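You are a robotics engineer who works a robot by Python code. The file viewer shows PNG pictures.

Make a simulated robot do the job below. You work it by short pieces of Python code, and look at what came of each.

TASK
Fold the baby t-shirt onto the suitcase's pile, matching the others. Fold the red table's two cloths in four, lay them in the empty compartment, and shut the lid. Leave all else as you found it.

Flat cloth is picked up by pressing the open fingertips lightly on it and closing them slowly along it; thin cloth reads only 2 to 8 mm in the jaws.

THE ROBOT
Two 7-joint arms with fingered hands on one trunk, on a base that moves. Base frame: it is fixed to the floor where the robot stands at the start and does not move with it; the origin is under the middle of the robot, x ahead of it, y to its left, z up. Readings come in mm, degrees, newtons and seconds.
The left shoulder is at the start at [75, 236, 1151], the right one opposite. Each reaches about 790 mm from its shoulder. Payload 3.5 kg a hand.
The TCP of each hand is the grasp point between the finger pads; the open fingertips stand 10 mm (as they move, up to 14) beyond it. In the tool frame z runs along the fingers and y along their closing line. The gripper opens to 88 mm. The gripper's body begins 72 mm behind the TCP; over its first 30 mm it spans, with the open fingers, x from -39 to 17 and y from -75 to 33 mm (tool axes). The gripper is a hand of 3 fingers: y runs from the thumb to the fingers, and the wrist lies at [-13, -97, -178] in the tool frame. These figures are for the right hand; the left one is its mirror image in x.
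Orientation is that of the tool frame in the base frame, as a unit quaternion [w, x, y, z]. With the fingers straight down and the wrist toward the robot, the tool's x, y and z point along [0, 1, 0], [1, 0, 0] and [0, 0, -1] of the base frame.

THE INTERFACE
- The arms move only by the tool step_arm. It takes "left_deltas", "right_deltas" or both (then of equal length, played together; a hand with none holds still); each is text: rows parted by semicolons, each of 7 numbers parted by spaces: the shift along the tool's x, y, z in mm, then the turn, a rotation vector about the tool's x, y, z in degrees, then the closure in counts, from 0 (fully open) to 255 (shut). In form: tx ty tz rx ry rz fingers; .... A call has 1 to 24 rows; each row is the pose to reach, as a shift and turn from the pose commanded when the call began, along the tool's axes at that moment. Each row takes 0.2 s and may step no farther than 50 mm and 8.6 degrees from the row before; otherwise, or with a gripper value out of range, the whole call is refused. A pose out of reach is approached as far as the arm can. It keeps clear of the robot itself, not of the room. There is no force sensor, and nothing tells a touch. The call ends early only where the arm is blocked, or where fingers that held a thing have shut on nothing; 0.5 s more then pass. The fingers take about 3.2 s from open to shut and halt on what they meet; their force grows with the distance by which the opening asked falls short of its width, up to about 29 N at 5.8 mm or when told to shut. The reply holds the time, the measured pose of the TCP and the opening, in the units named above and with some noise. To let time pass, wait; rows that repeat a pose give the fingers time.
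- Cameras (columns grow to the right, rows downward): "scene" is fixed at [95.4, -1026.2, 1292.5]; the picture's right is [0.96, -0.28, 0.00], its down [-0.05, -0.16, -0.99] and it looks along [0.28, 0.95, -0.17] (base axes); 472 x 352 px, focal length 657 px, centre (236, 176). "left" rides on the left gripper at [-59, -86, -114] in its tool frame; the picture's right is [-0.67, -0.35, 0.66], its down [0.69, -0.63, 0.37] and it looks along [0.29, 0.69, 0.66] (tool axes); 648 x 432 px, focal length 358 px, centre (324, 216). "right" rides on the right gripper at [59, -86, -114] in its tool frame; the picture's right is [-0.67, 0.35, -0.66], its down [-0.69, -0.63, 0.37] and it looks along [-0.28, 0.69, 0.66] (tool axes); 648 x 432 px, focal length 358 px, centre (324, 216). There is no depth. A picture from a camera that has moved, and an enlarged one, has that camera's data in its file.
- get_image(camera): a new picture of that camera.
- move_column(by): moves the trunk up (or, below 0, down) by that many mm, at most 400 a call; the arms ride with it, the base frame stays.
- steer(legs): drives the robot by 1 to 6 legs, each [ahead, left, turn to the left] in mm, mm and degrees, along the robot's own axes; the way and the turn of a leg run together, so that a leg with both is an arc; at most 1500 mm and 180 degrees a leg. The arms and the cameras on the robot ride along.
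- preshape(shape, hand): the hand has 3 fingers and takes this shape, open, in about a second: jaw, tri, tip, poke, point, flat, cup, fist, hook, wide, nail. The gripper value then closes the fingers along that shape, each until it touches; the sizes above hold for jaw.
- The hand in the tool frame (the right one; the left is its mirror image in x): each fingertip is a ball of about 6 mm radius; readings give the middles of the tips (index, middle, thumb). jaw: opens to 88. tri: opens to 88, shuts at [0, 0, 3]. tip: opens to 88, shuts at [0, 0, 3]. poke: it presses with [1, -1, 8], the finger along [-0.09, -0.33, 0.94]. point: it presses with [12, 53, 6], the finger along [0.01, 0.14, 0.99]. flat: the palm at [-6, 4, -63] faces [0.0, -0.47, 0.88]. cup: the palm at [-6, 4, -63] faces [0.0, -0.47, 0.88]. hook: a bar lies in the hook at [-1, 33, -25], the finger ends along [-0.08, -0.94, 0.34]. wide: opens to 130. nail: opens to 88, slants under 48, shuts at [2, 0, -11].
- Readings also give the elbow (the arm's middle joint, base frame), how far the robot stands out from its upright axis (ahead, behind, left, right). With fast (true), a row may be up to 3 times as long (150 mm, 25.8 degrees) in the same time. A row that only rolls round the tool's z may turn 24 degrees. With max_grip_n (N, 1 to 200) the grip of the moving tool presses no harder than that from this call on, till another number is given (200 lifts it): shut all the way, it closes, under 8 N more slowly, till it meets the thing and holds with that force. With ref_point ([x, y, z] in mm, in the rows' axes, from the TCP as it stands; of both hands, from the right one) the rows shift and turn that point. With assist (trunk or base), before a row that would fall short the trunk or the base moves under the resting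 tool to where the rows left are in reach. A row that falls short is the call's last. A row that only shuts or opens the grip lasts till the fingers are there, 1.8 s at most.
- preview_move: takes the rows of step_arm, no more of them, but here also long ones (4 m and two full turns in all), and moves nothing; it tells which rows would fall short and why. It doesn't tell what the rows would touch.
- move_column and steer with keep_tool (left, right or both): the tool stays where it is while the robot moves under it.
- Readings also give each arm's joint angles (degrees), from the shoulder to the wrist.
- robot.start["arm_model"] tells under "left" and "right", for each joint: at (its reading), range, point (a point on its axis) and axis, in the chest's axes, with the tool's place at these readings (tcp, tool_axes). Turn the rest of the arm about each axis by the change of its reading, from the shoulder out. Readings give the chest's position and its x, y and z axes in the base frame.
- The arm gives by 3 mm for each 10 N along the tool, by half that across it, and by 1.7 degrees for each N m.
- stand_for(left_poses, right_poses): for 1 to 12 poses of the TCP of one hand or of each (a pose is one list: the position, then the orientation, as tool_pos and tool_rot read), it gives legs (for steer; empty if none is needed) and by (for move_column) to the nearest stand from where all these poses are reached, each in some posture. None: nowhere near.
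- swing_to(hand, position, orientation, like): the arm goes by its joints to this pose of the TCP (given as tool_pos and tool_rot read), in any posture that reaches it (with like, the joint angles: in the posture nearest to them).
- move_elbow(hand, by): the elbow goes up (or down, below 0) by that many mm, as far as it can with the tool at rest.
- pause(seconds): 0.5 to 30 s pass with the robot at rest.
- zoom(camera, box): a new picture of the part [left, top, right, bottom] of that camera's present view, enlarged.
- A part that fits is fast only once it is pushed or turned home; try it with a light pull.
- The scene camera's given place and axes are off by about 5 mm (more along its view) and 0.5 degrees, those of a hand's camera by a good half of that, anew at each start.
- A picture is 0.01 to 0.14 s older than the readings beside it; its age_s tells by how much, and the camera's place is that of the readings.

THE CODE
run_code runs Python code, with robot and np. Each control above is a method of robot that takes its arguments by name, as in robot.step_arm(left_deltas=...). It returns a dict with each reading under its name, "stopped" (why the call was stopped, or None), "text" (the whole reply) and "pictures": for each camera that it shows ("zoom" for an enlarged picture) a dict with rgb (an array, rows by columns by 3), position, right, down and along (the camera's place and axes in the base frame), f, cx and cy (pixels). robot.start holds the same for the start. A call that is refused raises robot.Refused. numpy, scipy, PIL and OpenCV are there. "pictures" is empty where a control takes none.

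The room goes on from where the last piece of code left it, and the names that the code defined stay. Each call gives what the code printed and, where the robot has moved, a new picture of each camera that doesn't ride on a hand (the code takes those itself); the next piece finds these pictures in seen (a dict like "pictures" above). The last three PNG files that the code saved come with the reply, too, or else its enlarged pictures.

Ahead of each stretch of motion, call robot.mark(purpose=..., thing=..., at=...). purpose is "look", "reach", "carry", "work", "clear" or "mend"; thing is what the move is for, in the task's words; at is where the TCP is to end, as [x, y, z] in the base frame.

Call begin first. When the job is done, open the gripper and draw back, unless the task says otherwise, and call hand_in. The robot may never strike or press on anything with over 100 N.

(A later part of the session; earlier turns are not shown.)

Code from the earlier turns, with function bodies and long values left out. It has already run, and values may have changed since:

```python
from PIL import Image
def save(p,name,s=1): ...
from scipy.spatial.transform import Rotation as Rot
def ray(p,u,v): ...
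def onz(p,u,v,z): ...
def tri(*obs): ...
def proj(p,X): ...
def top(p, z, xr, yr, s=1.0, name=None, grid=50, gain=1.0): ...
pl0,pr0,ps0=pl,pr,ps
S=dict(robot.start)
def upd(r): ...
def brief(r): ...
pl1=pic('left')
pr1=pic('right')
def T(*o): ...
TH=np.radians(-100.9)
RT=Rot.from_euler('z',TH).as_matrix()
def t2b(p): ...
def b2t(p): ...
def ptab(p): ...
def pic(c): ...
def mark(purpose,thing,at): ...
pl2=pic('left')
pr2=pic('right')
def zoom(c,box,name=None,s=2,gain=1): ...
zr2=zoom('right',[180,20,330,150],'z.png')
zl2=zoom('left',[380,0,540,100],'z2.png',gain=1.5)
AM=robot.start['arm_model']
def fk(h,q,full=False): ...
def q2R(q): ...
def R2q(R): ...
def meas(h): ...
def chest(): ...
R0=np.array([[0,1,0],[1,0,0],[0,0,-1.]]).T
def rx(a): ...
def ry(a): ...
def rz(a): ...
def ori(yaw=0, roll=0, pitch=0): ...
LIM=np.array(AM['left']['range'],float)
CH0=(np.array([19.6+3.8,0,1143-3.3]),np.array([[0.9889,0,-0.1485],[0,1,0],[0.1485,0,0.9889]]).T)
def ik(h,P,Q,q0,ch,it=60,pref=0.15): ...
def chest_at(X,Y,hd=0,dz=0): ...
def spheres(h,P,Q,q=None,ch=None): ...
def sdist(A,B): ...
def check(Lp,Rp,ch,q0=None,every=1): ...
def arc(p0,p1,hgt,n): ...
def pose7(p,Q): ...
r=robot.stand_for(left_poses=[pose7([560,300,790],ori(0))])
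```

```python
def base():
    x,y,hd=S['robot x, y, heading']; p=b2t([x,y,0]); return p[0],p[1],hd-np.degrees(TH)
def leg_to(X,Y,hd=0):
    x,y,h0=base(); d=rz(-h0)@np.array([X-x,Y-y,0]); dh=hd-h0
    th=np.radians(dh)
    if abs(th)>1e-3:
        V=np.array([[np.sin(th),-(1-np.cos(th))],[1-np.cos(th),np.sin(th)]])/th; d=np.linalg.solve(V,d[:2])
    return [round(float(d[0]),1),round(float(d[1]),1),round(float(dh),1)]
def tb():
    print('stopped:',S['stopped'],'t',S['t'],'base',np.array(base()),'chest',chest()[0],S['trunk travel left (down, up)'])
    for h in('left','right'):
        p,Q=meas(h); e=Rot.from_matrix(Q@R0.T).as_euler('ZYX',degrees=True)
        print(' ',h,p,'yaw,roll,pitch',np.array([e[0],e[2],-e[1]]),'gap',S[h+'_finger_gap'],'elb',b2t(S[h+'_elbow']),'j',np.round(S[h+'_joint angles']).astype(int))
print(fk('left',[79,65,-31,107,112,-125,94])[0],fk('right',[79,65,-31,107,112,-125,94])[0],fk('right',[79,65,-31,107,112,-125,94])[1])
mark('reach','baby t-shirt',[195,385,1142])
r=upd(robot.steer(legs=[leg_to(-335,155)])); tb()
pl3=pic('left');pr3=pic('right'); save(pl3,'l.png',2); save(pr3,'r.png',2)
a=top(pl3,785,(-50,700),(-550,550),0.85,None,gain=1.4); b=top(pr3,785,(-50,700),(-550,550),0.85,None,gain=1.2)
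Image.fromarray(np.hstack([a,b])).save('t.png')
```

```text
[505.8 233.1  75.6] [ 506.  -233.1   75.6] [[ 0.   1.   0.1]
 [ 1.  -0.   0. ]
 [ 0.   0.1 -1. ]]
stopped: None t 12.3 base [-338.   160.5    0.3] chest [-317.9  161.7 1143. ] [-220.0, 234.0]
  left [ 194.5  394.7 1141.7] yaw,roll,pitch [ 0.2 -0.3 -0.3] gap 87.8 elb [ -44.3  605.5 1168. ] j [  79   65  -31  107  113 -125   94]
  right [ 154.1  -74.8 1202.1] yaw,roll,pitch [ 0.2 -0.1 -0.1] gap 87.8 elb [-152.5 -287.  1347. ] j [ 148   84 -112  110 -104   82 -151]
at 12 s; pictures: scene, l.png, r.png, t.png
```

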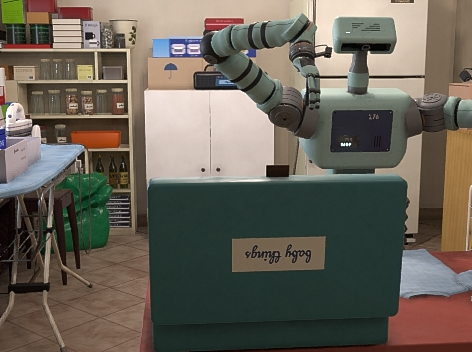

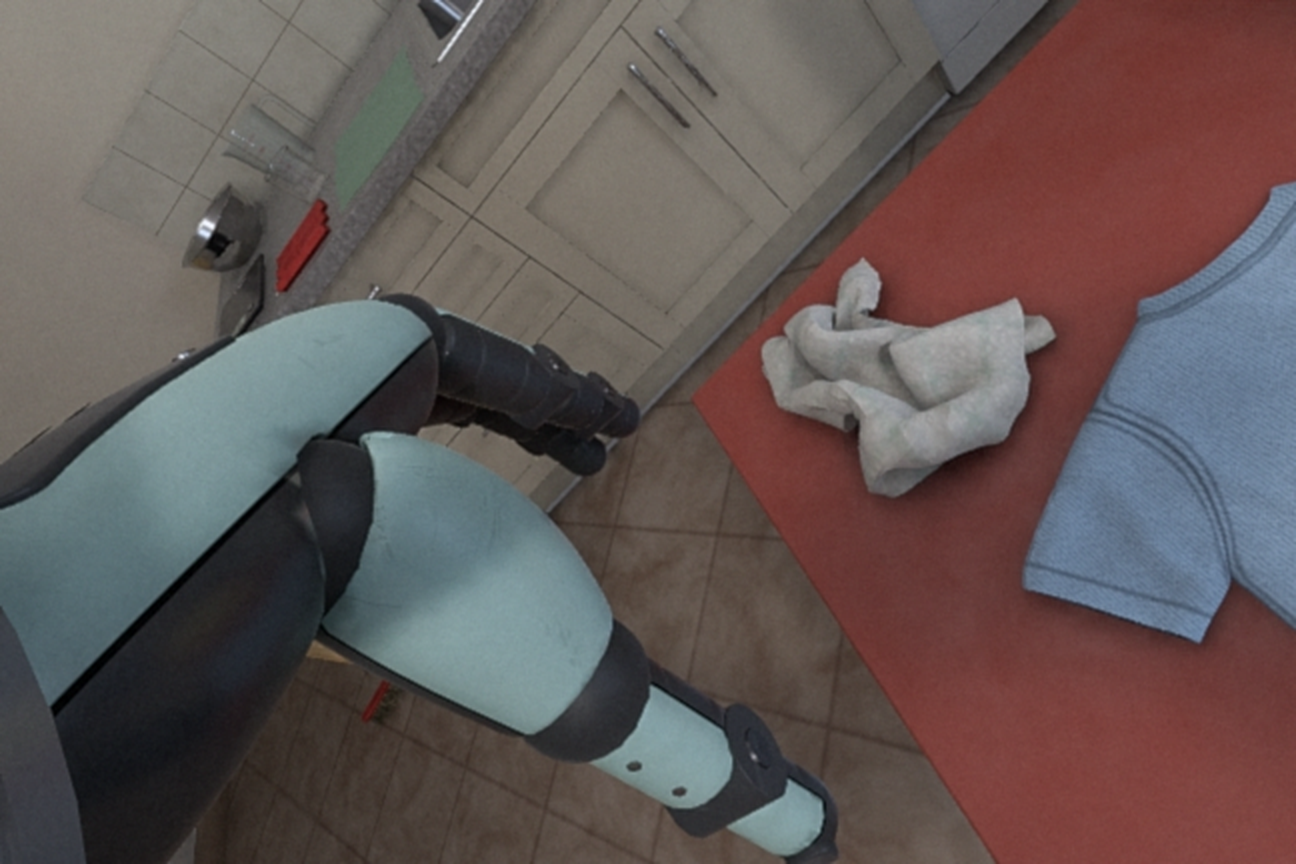

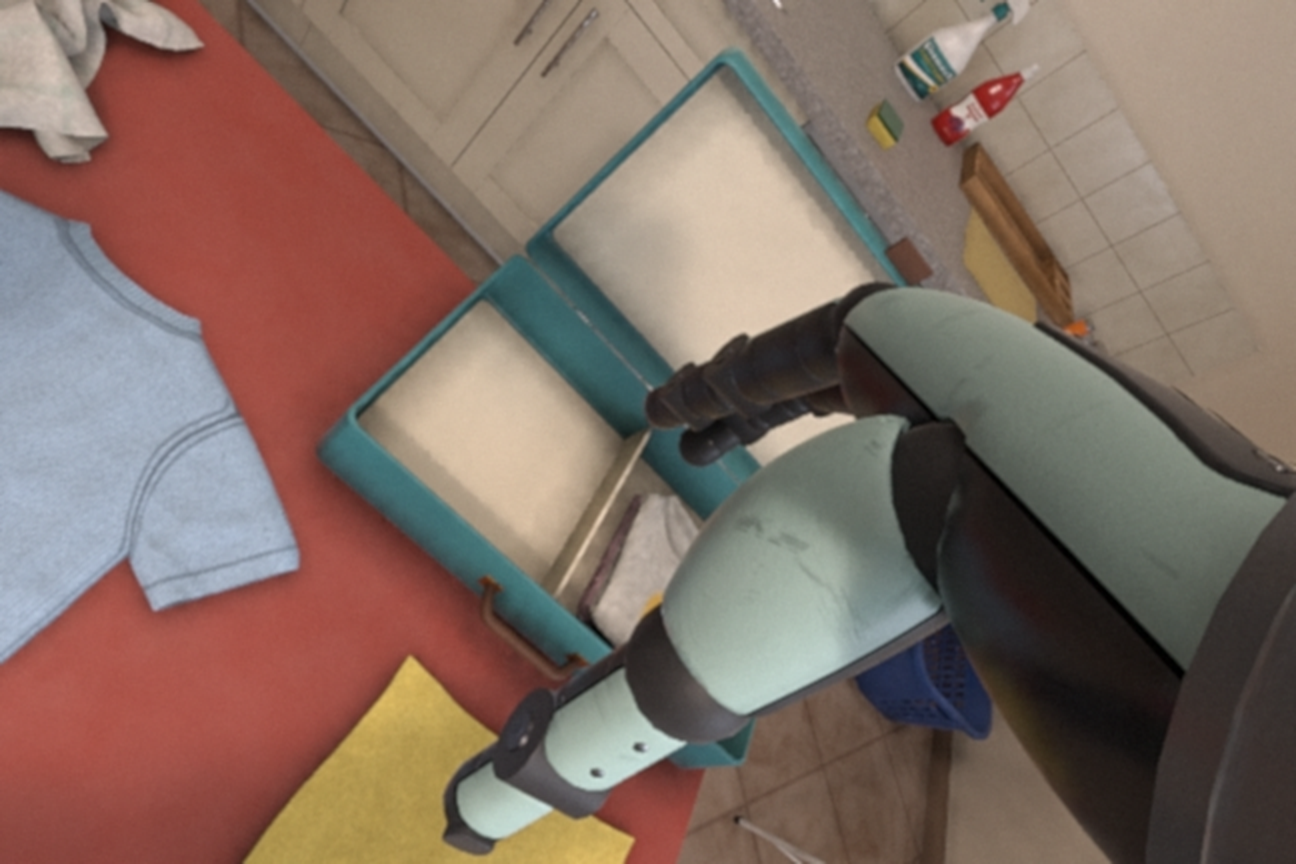

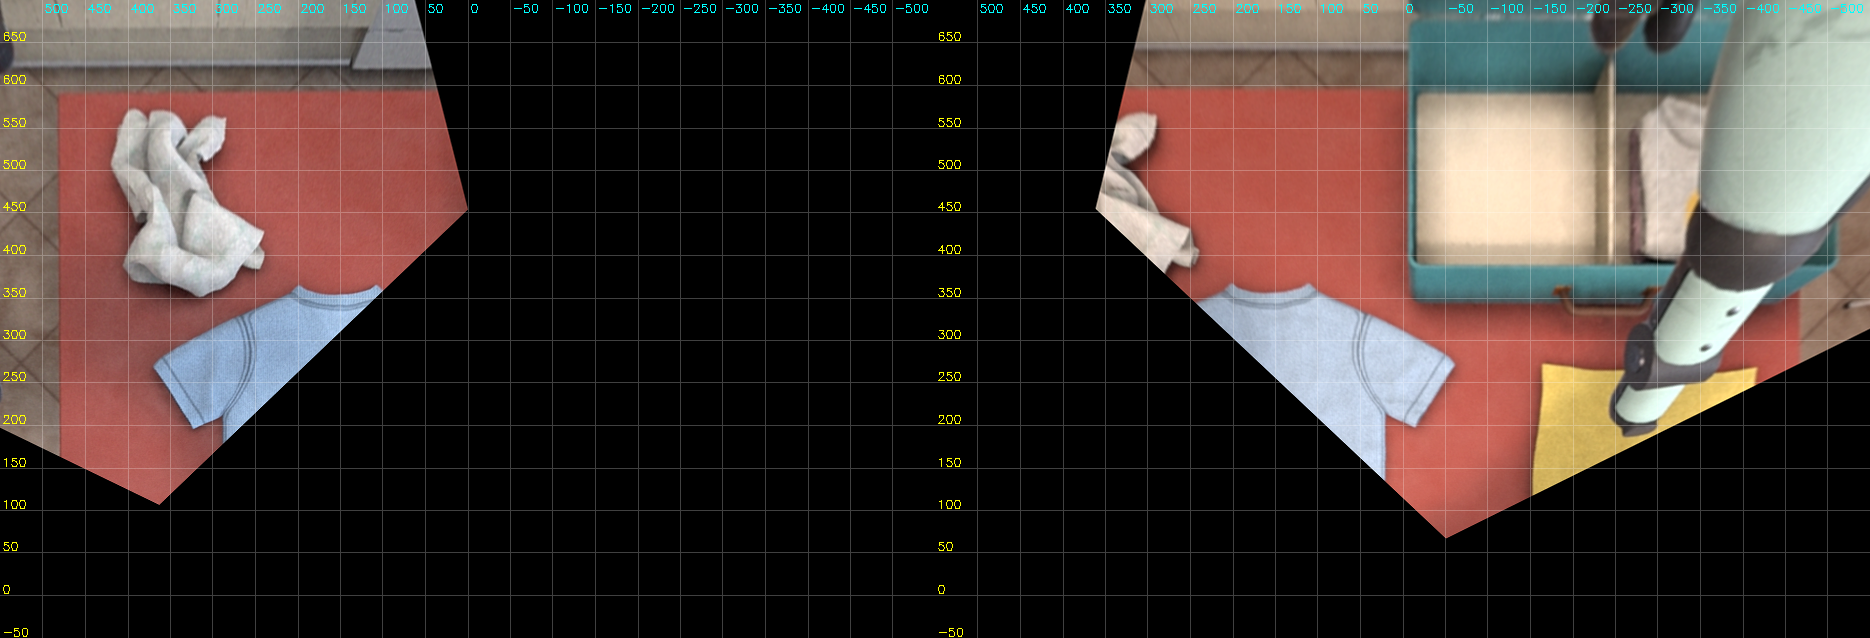

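```python
def chnow():
    c,C=chest(); return c+C@np.array([3.8,0,-3.3]),C
ch=chnow()
seed=[70,50,-50,100,70,-90,80]
q1,e=ik('right',[200,-50,1000],ori(10),seed,ch); print(q1,e)
q0=np.array(S['right_joint angles'])
for f in np.linspace(0,1,9):
    P,Q=fk('right',q0+(q1-q0)*f); print(ch[0]+ch[1]@P,(ch[1]@Q)[:,2])
n=5
Lp=[(p,ori(-15,r)) for p,r in zip(arc([30,27,790],[30,131,795],45,n),np.linspace(0,-35,n))]
Rp=[(p,ori(10,r)) for p,r in zip(arc([250,-35,790],[250,193,795],100,n),np.linspace(0,-35,n))]
q=check(Lp,Rp,ch,{'left':S['left_joint angles'],'right':q1},every=2)
Rp=[(p,ori(15,r)) for p,r in zip(arc([30,277,790],[30,173,795],45,n),np.linspace(0,35,n))]
Lp=[(p,ori(-10,r)) for p,r in zip(arc([250,339,790],[250,111,795],100,n),np.linspace(0,35,n))]
q=check(Lp,Rp,ch,q,every=2)
```

```text
[ 70.3  70.6 -49.4 114.6  88.8 -87.7  76.8] 4.812650716100959e-13
[ 153.8  -74.8 1201.1] [ 0. -0. -1.]
[ 145.2   31.3 1199.7] [-0.1  0.6 -0.8]
[ 144.   104.7 1240.8] [-0.1  1.  -0.2]
[ 172.6  125.  1291.6] [0.1 0.9 0.4]
[ 227.2   96.9 1307.2] [0.6 0.5 0.6]
[ 278.3   45.1 1264.6] [1.  0.1 0.3]
[ 294.6   -3.3 1176.5] [ 0.9 -0.2 -0.3]
[ 264.7  -34.4 1078. ] [ 0.5 -0.2 -0.8]
[ 200.  -50. 1000.] [ 0.  0. -1.]
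0 l e0 q[  57    3  -73   98   49 -115  116] mg26 el[-44 350 937] | r e0 q[ 53  50 -55  91  57 -65  65] mg53 el[ -53 -255 1012] | d66
2 l e0 q[  46   18  -61  119   47 -104  108] mg25 el[-67 439 912] | r e0 q[  75   35  -64   92   67 -104   87] mg52 el[  22 -156 1063] | d89
4 l e0 q[ 29  32 -54 121  37 -67  89] mg23 el[-143  527  891] | r e0 q[  80    0  -79   49   55 -100   86] mg23 el[   5   26 1032] | d37
0 l e0 q[ 52  45 -51  90  55 -70  65] mg54 el[-53 563 994] | r e0 q[  52    6  -71  103   46 -117  113] mg29 el[-55 -44 920] | d66
2 l e0 q[  74   30  -61   89   65 -107   87] mg53 el[  22  459 1050] | r e0 q[  43   20  -58  123   47 -105  105] mg21 el[ -80 -131  903] | d89
4 l e0 q[ 81  -6 -79  40  53 -96  82] mg17 el[  -8  269 1033] | r e0 q[ 26  34 -51 123  39 -65  86] mg21 el[-156 -218  892] | d32
at 12 s; pictures: none, as the robot has not moved
```

```python
from scipy.spatial.transform import Slerp
from scipy.interpolate import PchipInterpolator
CMD={};GR={'left':0,'right':0}
def sync(*hs):
    for h in hs or('left','right'): CMD[h]=meas(h)
def gc(w): return float(np.clip(255*(1-w/88.),0,255))
def rows(h,path):
    P0,Q0=CMD[h];out=[]
    for P,Q,g in path:
        d=Q0.T@(np.array(P,float)-P0); rv=Rot.from_matrix(Q0.T@Q).as_rotvec(degrees=True)
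        out.append(' '.join('%.2f'%v for v in[*d,*rv])+' %d'%round(g))
    return '; '.join(out)
def path(h,wps,n,ease=True,start=None):
    # wps: list of (pos,Q or None,closure or None[,weight]); smooth curve through them in n rows
    P0,Q0,g0=start if start is not None else (*CMD[h],GR[h])
    Ps=[np.array(P0,float)];Qs=[Q0];gs=[g0];ts=[0]
    for w in wps:
        P=np.array(w[0],float) if w[0] is not None else Ps[-1];Q=w[1] if len(w)>1 and w[1] is not None else Qs[-1];g=w[2] if len(w)>2 and w[2] is not None else gs[-1]
        d=max(np.linalg.norm(P-Ps[-1])/50,np.degrees(Rot.from_matrix(Qs[-1].T@Q).magnitude())/8.6,0.05)
        ts.append(ts[-1]+(w[3] if len(w)>3 else d));Ps.append(P);Qs.append(Q);gs.append(g)
    ts=np.array(ts)/ts[-1];u=np.arange(1,n+1)/n
    if ease: u=0.45*u+0.55*(1-np.cos(np.pi*u))/2
    u=np.clip(u,0,1)
    pp=(PchipInterpolator(ts,np.array(Ps))(u)); qq=Slerp(ts,Rot.from_matrix(Qs))(u).as_matrix(); gg=np.interp(u,ts,gs)
    return [(pp[i],qq[i],gg[i]) for i in range(n)]
def stepmax(h,p):
    a=[(*CMD[h],0)]+list(p)
    return max(np.linalg.norm(a[i+1][0]-a[i][0]) for i in range(len(p))),max(np.degrees(Rot.from_matrix(a[i][1].T@a[i+1][1]).magnitude()) for i in range(len(p)))
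def args(L,R):
    kw={}
    if L and R:
        n=max(len(L),len(R));L=list(L)+[L[-1]]*(n-len(L));R=list(R)+[R[-1]]*(n-len(R))
    if L: kw['left_deltas']=rows('left',L)
    if R: kw['right_deltas']=rows('right',R)
    return kw
def prev(L=None,R=None):
    r=robot.preview_move(**args(L,R)); print(r['text'][:900])
def run(L=None,R=None,quiet=False,**kw):
    r=upd(robot.step_arm(**args(L,R),**kw))
    for h,p in(('left',L),('right',R)):
        if p: CMD[h]=(np.array(p[-1][0],float),p[-1][1]);GR[h]=p[-1][2]
    extra=[l for l in r['text'].split('\n') if not any(l.startswith(k) for k in S)]
    if extra: print('TEXT:',extra)
    if r['stopped']: print('STOPPED',r['stopped']); sync(*[h for h,p in(('left',L),('right',R)) if p])
    if not quiet:
        tb()
        for h in('left','right'): print('   err',h,meas(h)[0]-CMD[h][0],end='')
        print()
    return r
def tips(h):
    P,Q=meas(h); return np.array([P+Q@np.array(t) for t in S[h+'_fingertips']])
mark('reach','baby t-shirt: right sleeve',[200,-50,1000])
p7=pose7([200,-50,1000],ori(10))
r=upd(robot.swing_to(hand='right',position=p7[:3],orientation=p7[3:],like=[float(v) for v in q1])); tb(); sync()
pr4=pic('right')
Lp=path('left',[([70,130,960],ori(-10),gc(45)),([28,30,850],ori(-10),gc(32))],16)
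Rp=path('right',[([246,-30,850],ori(0),gc(32))],16)
print(stepmax('left',Lp),stepmax('right',Rp)); prev(Lp,Rp)
```

```text
stopped: None t 16.5 base [-338.   160.4    0.3] chest [-318.3  160.7 1143.1] [-220.0, 234.0]
  left [ 193.7  393.5 1142.4] yaw,roll,pitch [ 0.2 -0.1 -0.2] gap 87.8 elb [ -44.3  605.5 1168. ] j [  79   65  -31  107  113 -125   94]
  right [ 200.2  -50.2 1000.1] yaw,roll,pitch [10.2  0.1 -0. ] gap 87.8 elb [ -68.1 -307.4 1140. ] j [ 70  70 -49 114  88 -87  76]
(np.float64(40.52632957884873), np.float64(1.21325632838943)) (np.float64(12.939133076888647), np.float64(0.8351746078829807))
every row is in reach
left fingertips at the last pose, as now bent (base frame): [[812.0, 515.0, 849.0], [824.0, 509.0, 848.0], [852.0, 606.0, 850.0]]
right fingertips at the last pose, as now bent (base frame): [[728.0, 306.0, 848.0], [714.0, 308.0, 847.0], [742.0, 404.0, 849.0]]
at 16 s; pictures: scene
```

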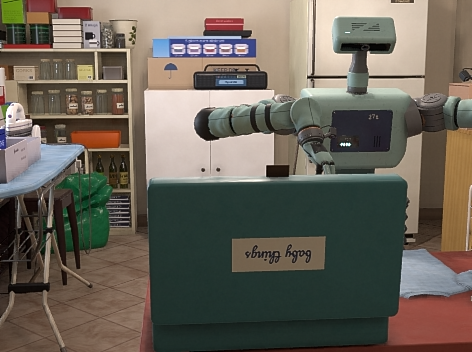

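```python
mark('reach','baby t-shirt: right sleeve and hem corner',[246,-30,850])
run(Lp,Rp)
print(S['left_fingertips'],S['right_fingertips'])
pl5=pic('left');pr5=pic('right'); save(pl5,'l.png',2); save(pr5,'r.png',2); save(pr4,'r4.png',2)
```

```text
stopped: None t 20.9 base [-338.   160.4    0.3] chest [-318.2  159.3 1142.2] [-220.0, 234.0]
  left [ 26.8  30.1 851.7] yaw,roll,pitch [-10.   -0.1   0. ] gap 32.7 elb [   7.3  337.5 1024. ] j [  76    7  -78  105   72 -124  140]
  right [246.2 -30.8 849.5] yaw,roll,pitch [-0.4 -0.1  0.1] gap 31.5 elb [ -40.9 -258.4 1050. ] j [ 61  53 -57  99  62 -81  85]
   err left [-1.2  0.1  1.7]   err right [ 0.2 -0.8 -0.5]
[[-4.6, 21.9, 2.3], [8.7, 22.7, 3.3], [0.3, -23.2, 2.2]] [[5.3, 21.7, 3.2], [-8.4, 22.4, 3.3], [0.4, -22.7, 2.8]]
at 21 s; pictures: scene, l.png, r.png, r4.png
```

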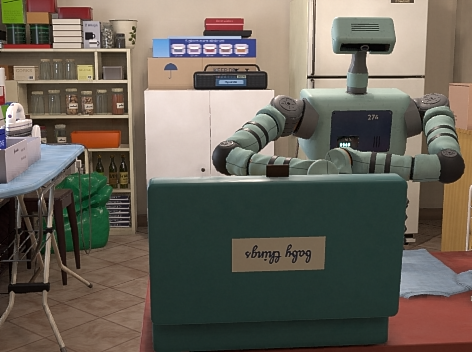

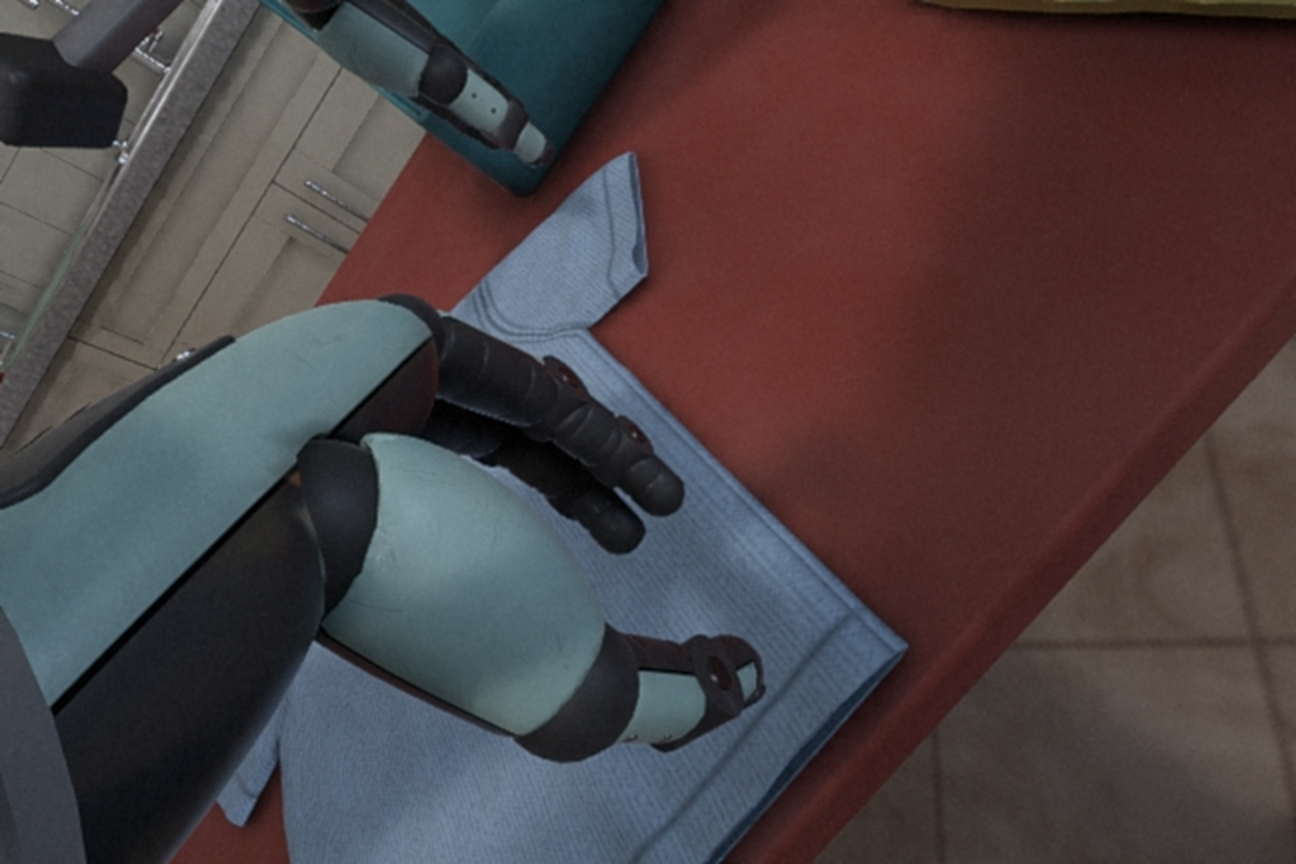

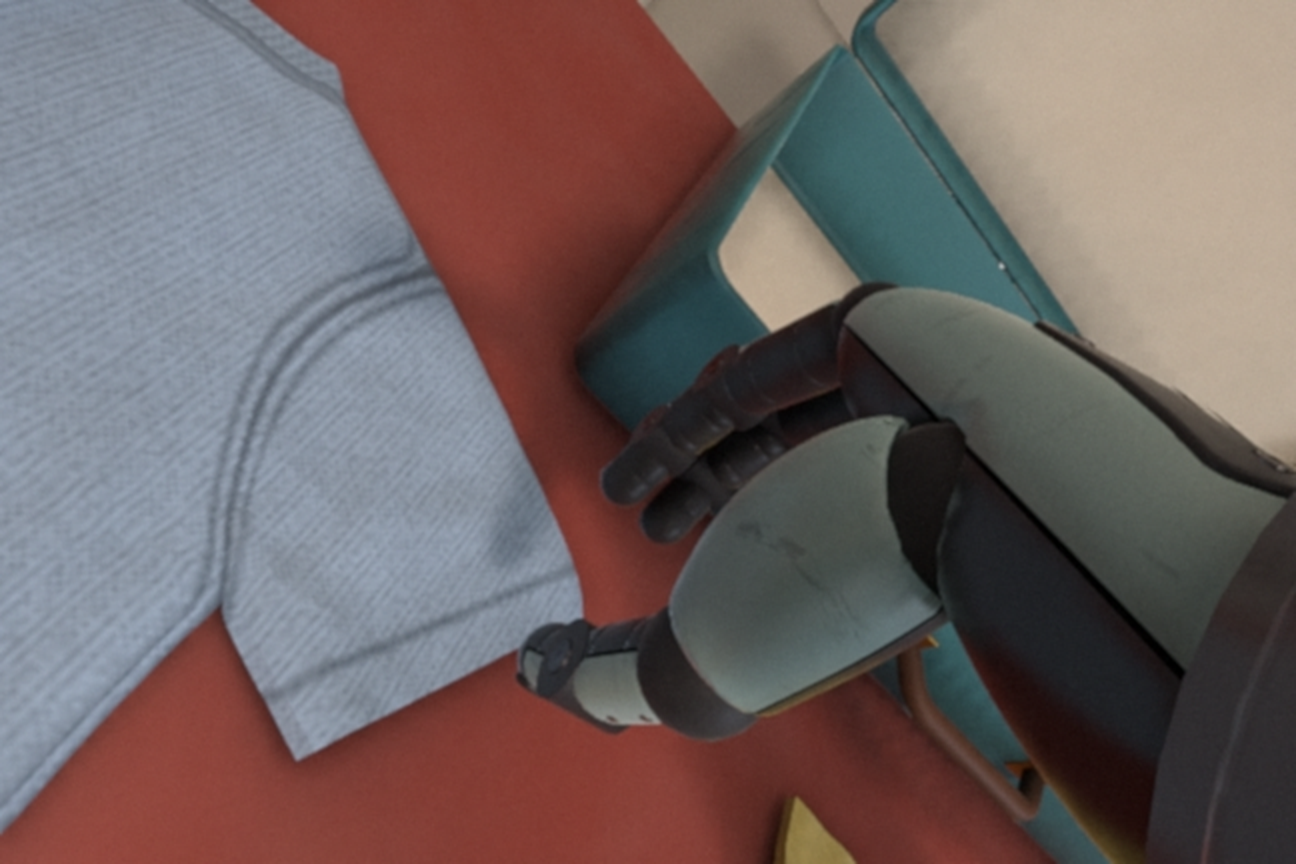

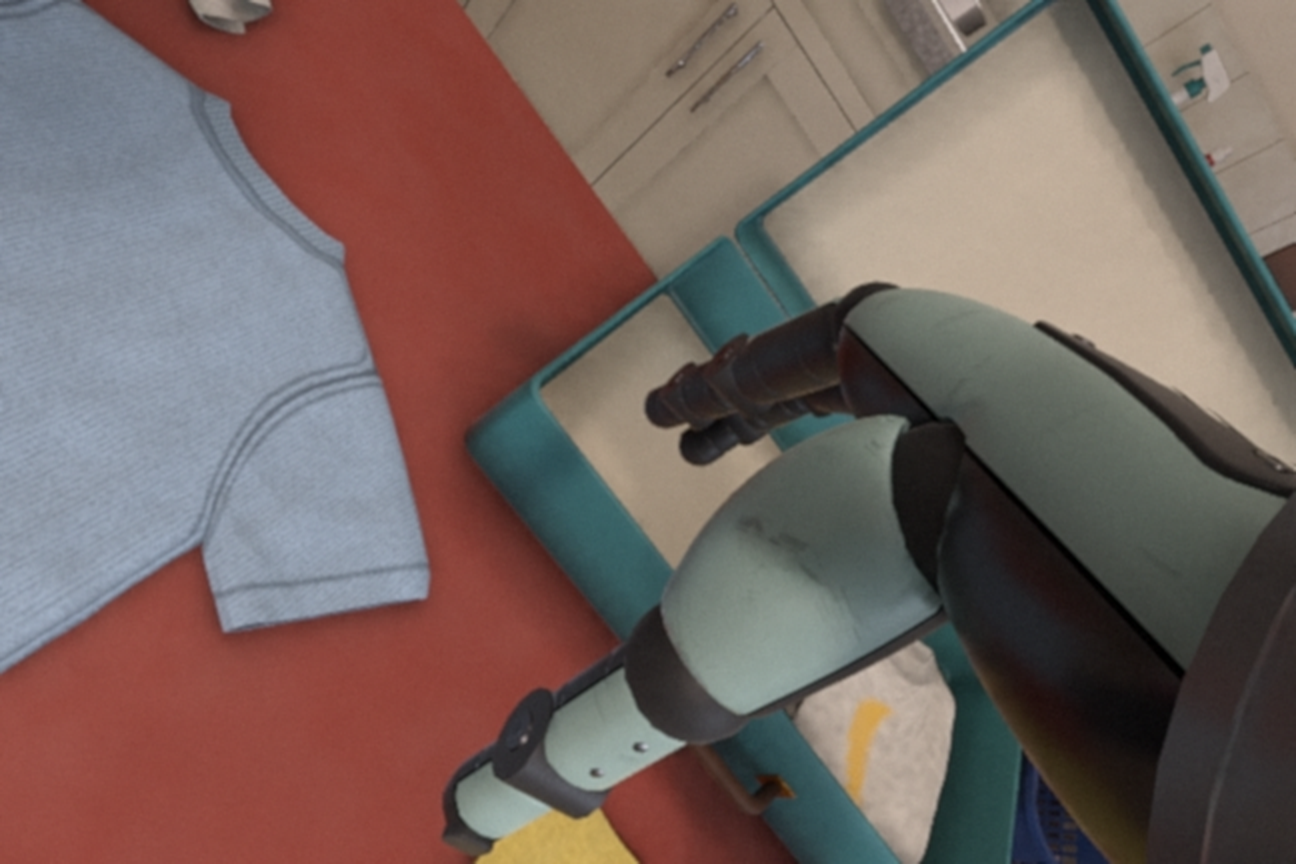

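```python
print('sleeve low',end=' ');T((pr5,298,760),(pr4,225,632),(pl5,648,275),(pr3,154,611))
print('sleeve low r only',end=' ');T((pr5,298,760),(pr4,225,632))
print('armpit',end=' ');T((pr5,221,606),(pr4,203,545),(pl5,588,329))
print('sleeve up',end=' ');T((pr4,428,598),(pl5,634,151),(pr3,298,569))
print('collar',end=' ');T((pr5,338,66),(pr4,343,244),(pr3,199,320))
print('hem',end=' ');T((pl5,908,647),(pl2,1028,657))
print('case corner',end=' ');T((pr5,838,45),(pr4,725,236),(pr3,522,256))
print('case floor corner',end=' ');T((pr5,773,166),(pr4,668,294),(pr3,485,299))
print('table back edge',onz(pr5,640/2,2/2,779),onz(pr4,457/2,0,779),onz(pr3,200/2,0,779),onz(pr5,738/2,128/2,779),onz(pr4,657/2,278/2,779))
print('table back edge',onz(pr5,640/2,2/2,783),onz(pr4,457/2,0,783),onz(pr3,200/2,0,783),onz(pr5,738/2,128/2,783),onz(pr4,657/2,278/2,783))
a=top(pl5,786,(-50,400),(-150,400),1.6,None,gain=1.4); b=top(pr5,786,(-50,400),(-150,400),1.6,None,gain=1.2)
Image.fromarray(np.hstack([a,b])).save('t.png')
```

```text
sleeve low [197.8 -15.4 783. ] [0.6, 0.6, 2.2, 1.3]
sleeve low r only [197.2 -14.7 784.1] [0.1, 0.1]
armpit [213.8  18.9 781.3] [0.4, 0.2, 0.2]
sleeve up [271.3 -62.2 784. ] [0.2, 0.8, 0.9]
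collar [368.3 111.7 782.2] [0.2, 0.5, 0.4]
hem [  5.7  17.2 787.3] [0.4, 0.4]
case corner [600.5 -12.  851.1] [1.1, 1.3, 2.0]
case floor corner [573.9 -24.9 796.4] [11.7, 4.9, 7.4]
table back edge [602.9  80.5 779. ] [601.8 252.6 779. ] [605.8 330.7 779. ] [601.5  -9.3 779. ] [599.7  -5.  779. ]
table back edge [593.3  79.4 783. ] [595.9 249.5 783. ] [601.8 328.2 783. ] [591.9  -8.5 783. ] [593.8  -5.  783. ]
at 21 s; pictures: t.png
```

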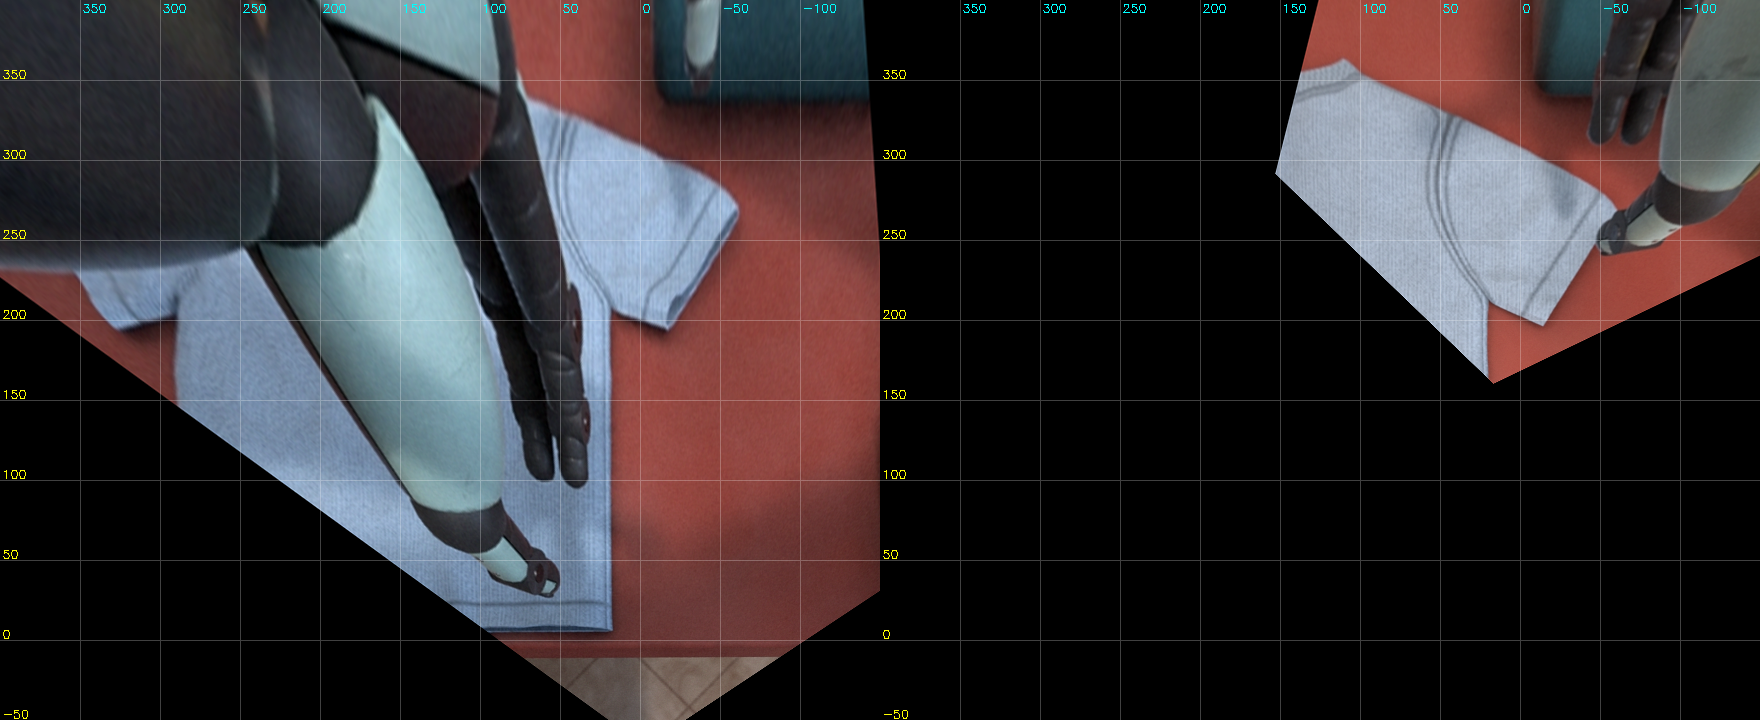

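```python
mark('reach','baby t-shirt: right sleeve and hem corner',[246,-26,788])
Lp=path('left',[([37,32,800],),([37,32,787.5],None,None,0.6)],7)
Rp=path('right',[([246,-26,800],),([246,-26,788],None,None,0.6)],7)
run(Lp,Rp)
print(tips('left'),tips('right'))
pl6=pic('left');pr6=pic('right')
def two(a,b,name='lr.png',s=1.4,g=1.3):
    im=np.hstack([np.clip(a['rgb']*float(g),0,255).astype(np.uint8),b['rgb']]); save({'rgb':im},name,s)
zl=zoom('left',[270,190,510,350],'l.png',gain=1.4);zr=zoom('right',[140,190,380,350],'r.png')
```

```text
stopped: None t 22.5 base [-338.   160.4    0.3] chest [-319.5  159.6 1142.5] [-220.0, 234.0]
  left [ 35.2  32.4 791.2] yaw,roll,pitch [-10.   -0.1   0. ] gap 33.1 elb [ -5.2 344.2 998. ] j [  71    6  -84   98   60 -112  133]
  right [246.  -26.7 791.2] yaw,roll,pitch [-0.3 -0.1  0.2] gap 31.5 elb [ -46.5 -245.2 1018. ] j [ 56  48 -59  93  53 -74  84]
   err left [-1.8  0.4  3.7]   err right [-0.  -0.7  3.2]
[[ 56.   24.1 788.9]
 [ 59.1  37.1 787.9]
 [ 12.4  36.7 789. ]] [[267.7 -21.5 788.1]
 [268.3 -35.2 788. ]
 [223.3 -26.1 788.3]]
at 23 s; pictures: scene, l.png, r.png
```

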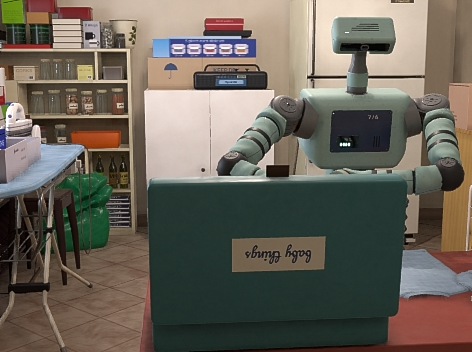

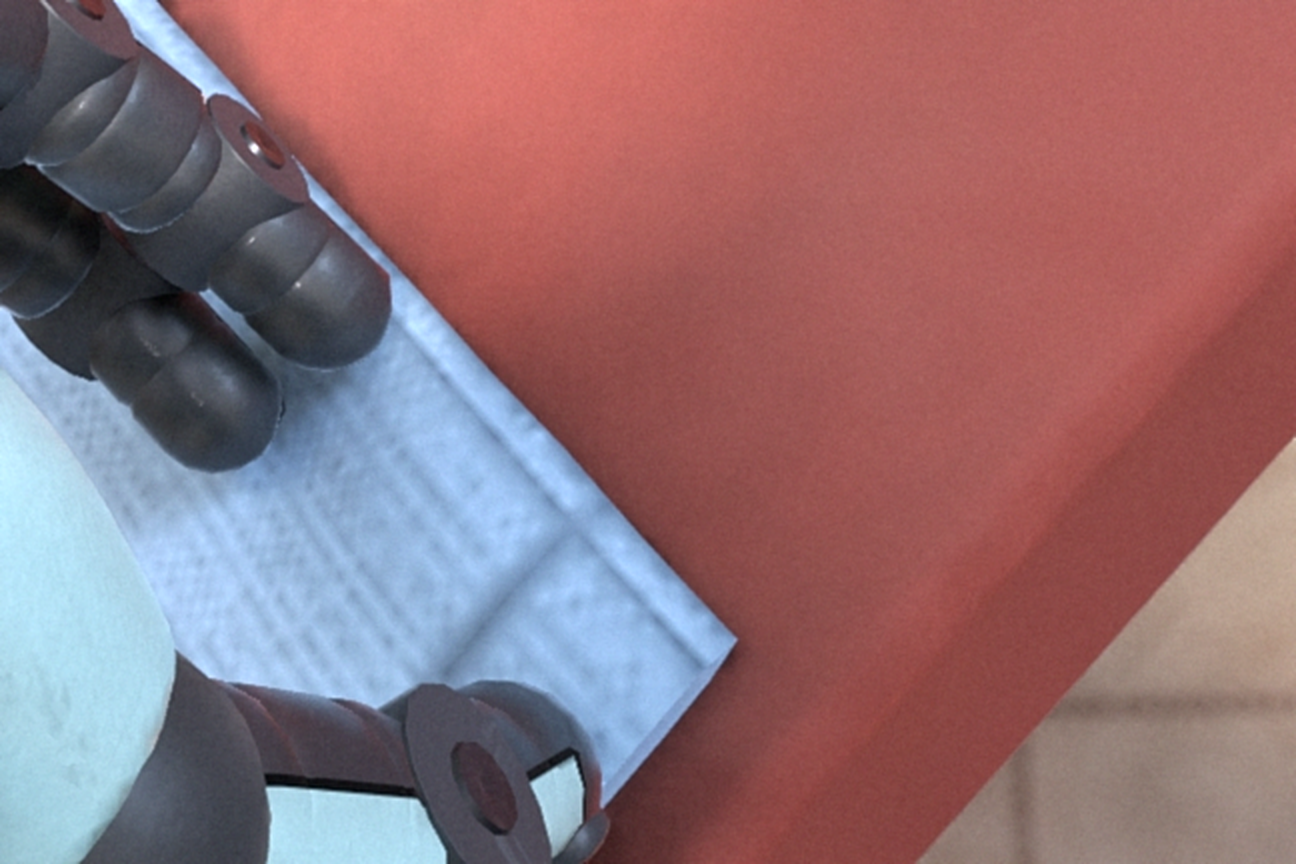

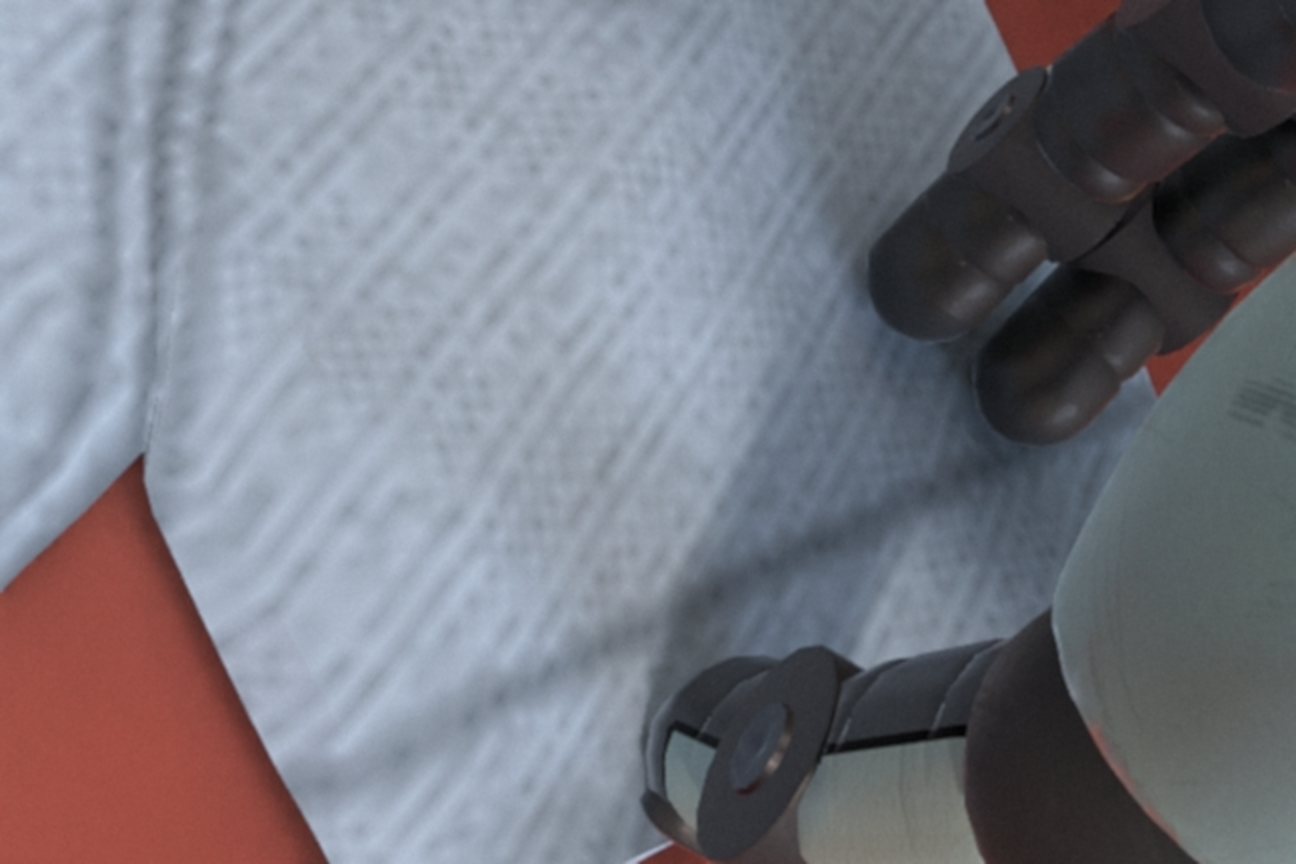

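```python
mark('work','baby t-shirt: pinch the right side',[246,-26,789.5])
def closing(h,z=None,n=7):
    P,Q=CMD[h];P=P.copy()
    if z is not None: P[2]=z
    return [(P,Q,g) for g in np.linspace(GR[h],255,n+1)[1:]]+[(P,Q,255)]*2
run(closing('left',788.5),closing('right',789.5))
print(tips('left'),tips('right'))
zl=zoom('left',[270,190,510,350],'l.png',gain=1.4);zr=zoom('right',[140,190,380,350],'r.png')
```

```text
stopped: None t 24.9 base [-338.   160.4    0.3] chest [-318.9  159.5 1142.3] [-220.0, 234.0]
  left [ 35.7  32.7 790.7] yaw,roll,pitch [-10.   -0.1   0. ] gap 4.2 elb [ -5.2 344.2 998. ] j [  71    6  -84   98   60 -112  133]
  right [245.8 -27.3 790.8] yaw,roll,pitch [-0.3 -0.1  0.2] gap 5.3 elb [ -47.3 -246.4 1018. ] j [ 56  48 -59  93  53 -74  84]
   err left [-1.3  0.7  2.2]   err right [-0.2 -1.3  1.3]
[[ 43.1  26.1 787.8]
 [ 43.   42.4 788.9]
 [ 31.9  31.1 790.6]] [[255.5 -22.2 787.3]
 [248.6 -36.7 790.5]
 [247.7 -25.5 793.1]]
at 25 s; pictures: scene, l.png, r.png
```

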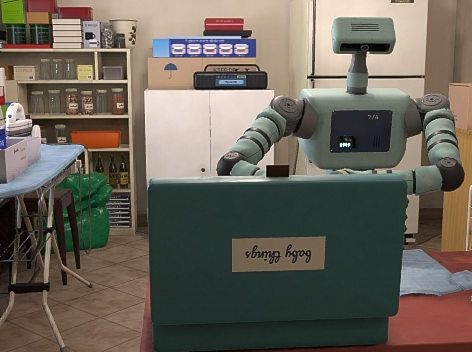

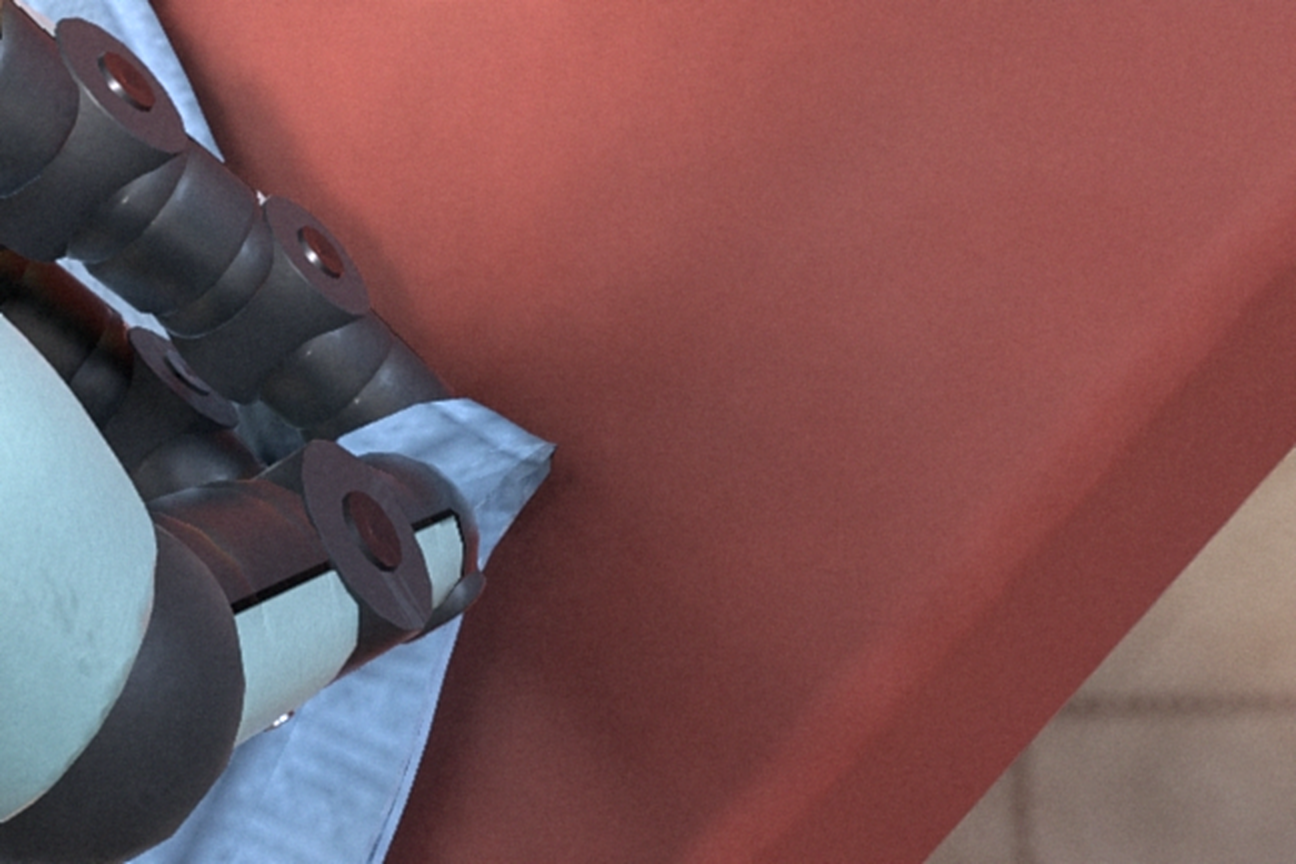

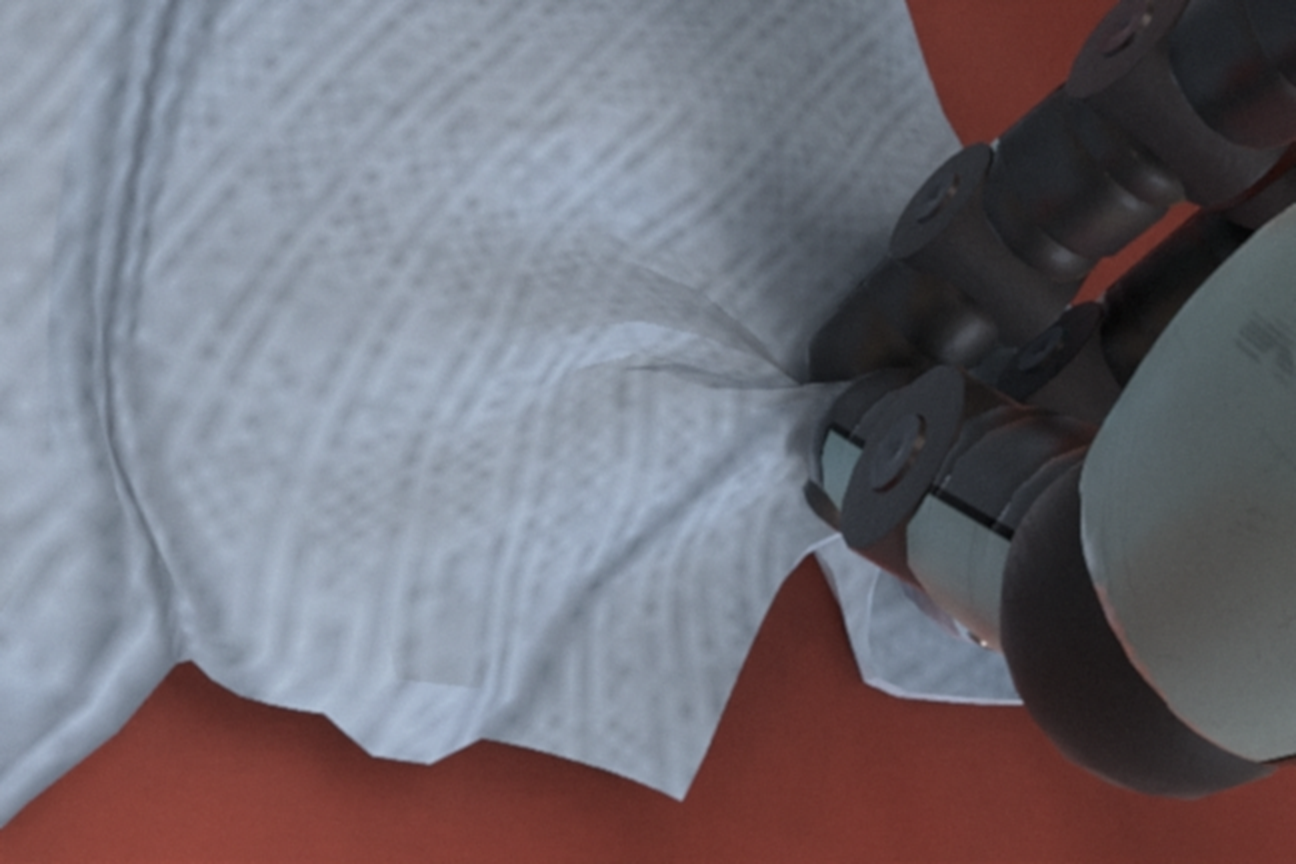

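```python
def foldarc(p0,p1,hgt,Q0,Q1,n,g=255):
    p0=np.array(p0,float);p1=np.array(p1,float);sl=Slerp([0,1],Rot.from_matrix([Q0,Q1]));out=[]
    for u in np.arange(1,n+1)/n:
        u=0.6*u+0.4*(1-np.cos(np.pi*u))/2
        t=np.pi*u; f=0.55*(1-np.cos(t))/2+0.45*u
        out.append((p0+(p1-p0)*f+np.array([0,0,hgt*np.sin(t)]),sl(min(u,1)).as_matrix(),g))
    return out
FL=foldarc([37,32,791],[35,129,796],40,ori(-10),ori(-5,-30),16)
FR=foldarc([246,-26,791],[246,187,796],88,ori(0),ori(8,-30),16)
prev(FL,FR)
mark('work','baby t-shirt: fold the right side in',[246,187,796])
run(FL[:8],FR[:8])
pl7=pic('left');pr7=pic('right'); save(pl7,'l.png',2); save(pr7,'r.png',2)
```

```text
every row is in reach
left fingertips at the last pose, as now bent (base frame): [[922.0, 527.0, 797.0], [936.0, 525.0, 790.0], [929.0, 537.0, 798.0]]
right fingertips at the last pose, as now bent (base frame): [[948.0, 303.0, 790.0], [938.0, 311.0, 800.0], [948.0, 311.0, 796.0]]
stopped: None t 27.3 base [-338.   160.4    0.3] chest [-318.3  159.9 1143.2] [-220.0, 234.0]
  left [ 34.9  81.5 835.2] yaw,roll,pitch [ -7.5 -15.    0.2] gap 3.4 elb [  -1.2  434.6 1002. ] j [  67   23  -79  118   54 -105  137]
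  right [246.6  80.1 881.6] yaw,roll,pitch [  3.7 -14.9   0.5] gap 4.6 elb [  16.8 -150.5 1056. ] j [  74   33  -64   91   66 -107   95]
   err left [-1.1  1.   1.7]   err right [ 0.6 -0.4  0.1]
at 27 s; pictures: scene, l.png, r.png
```

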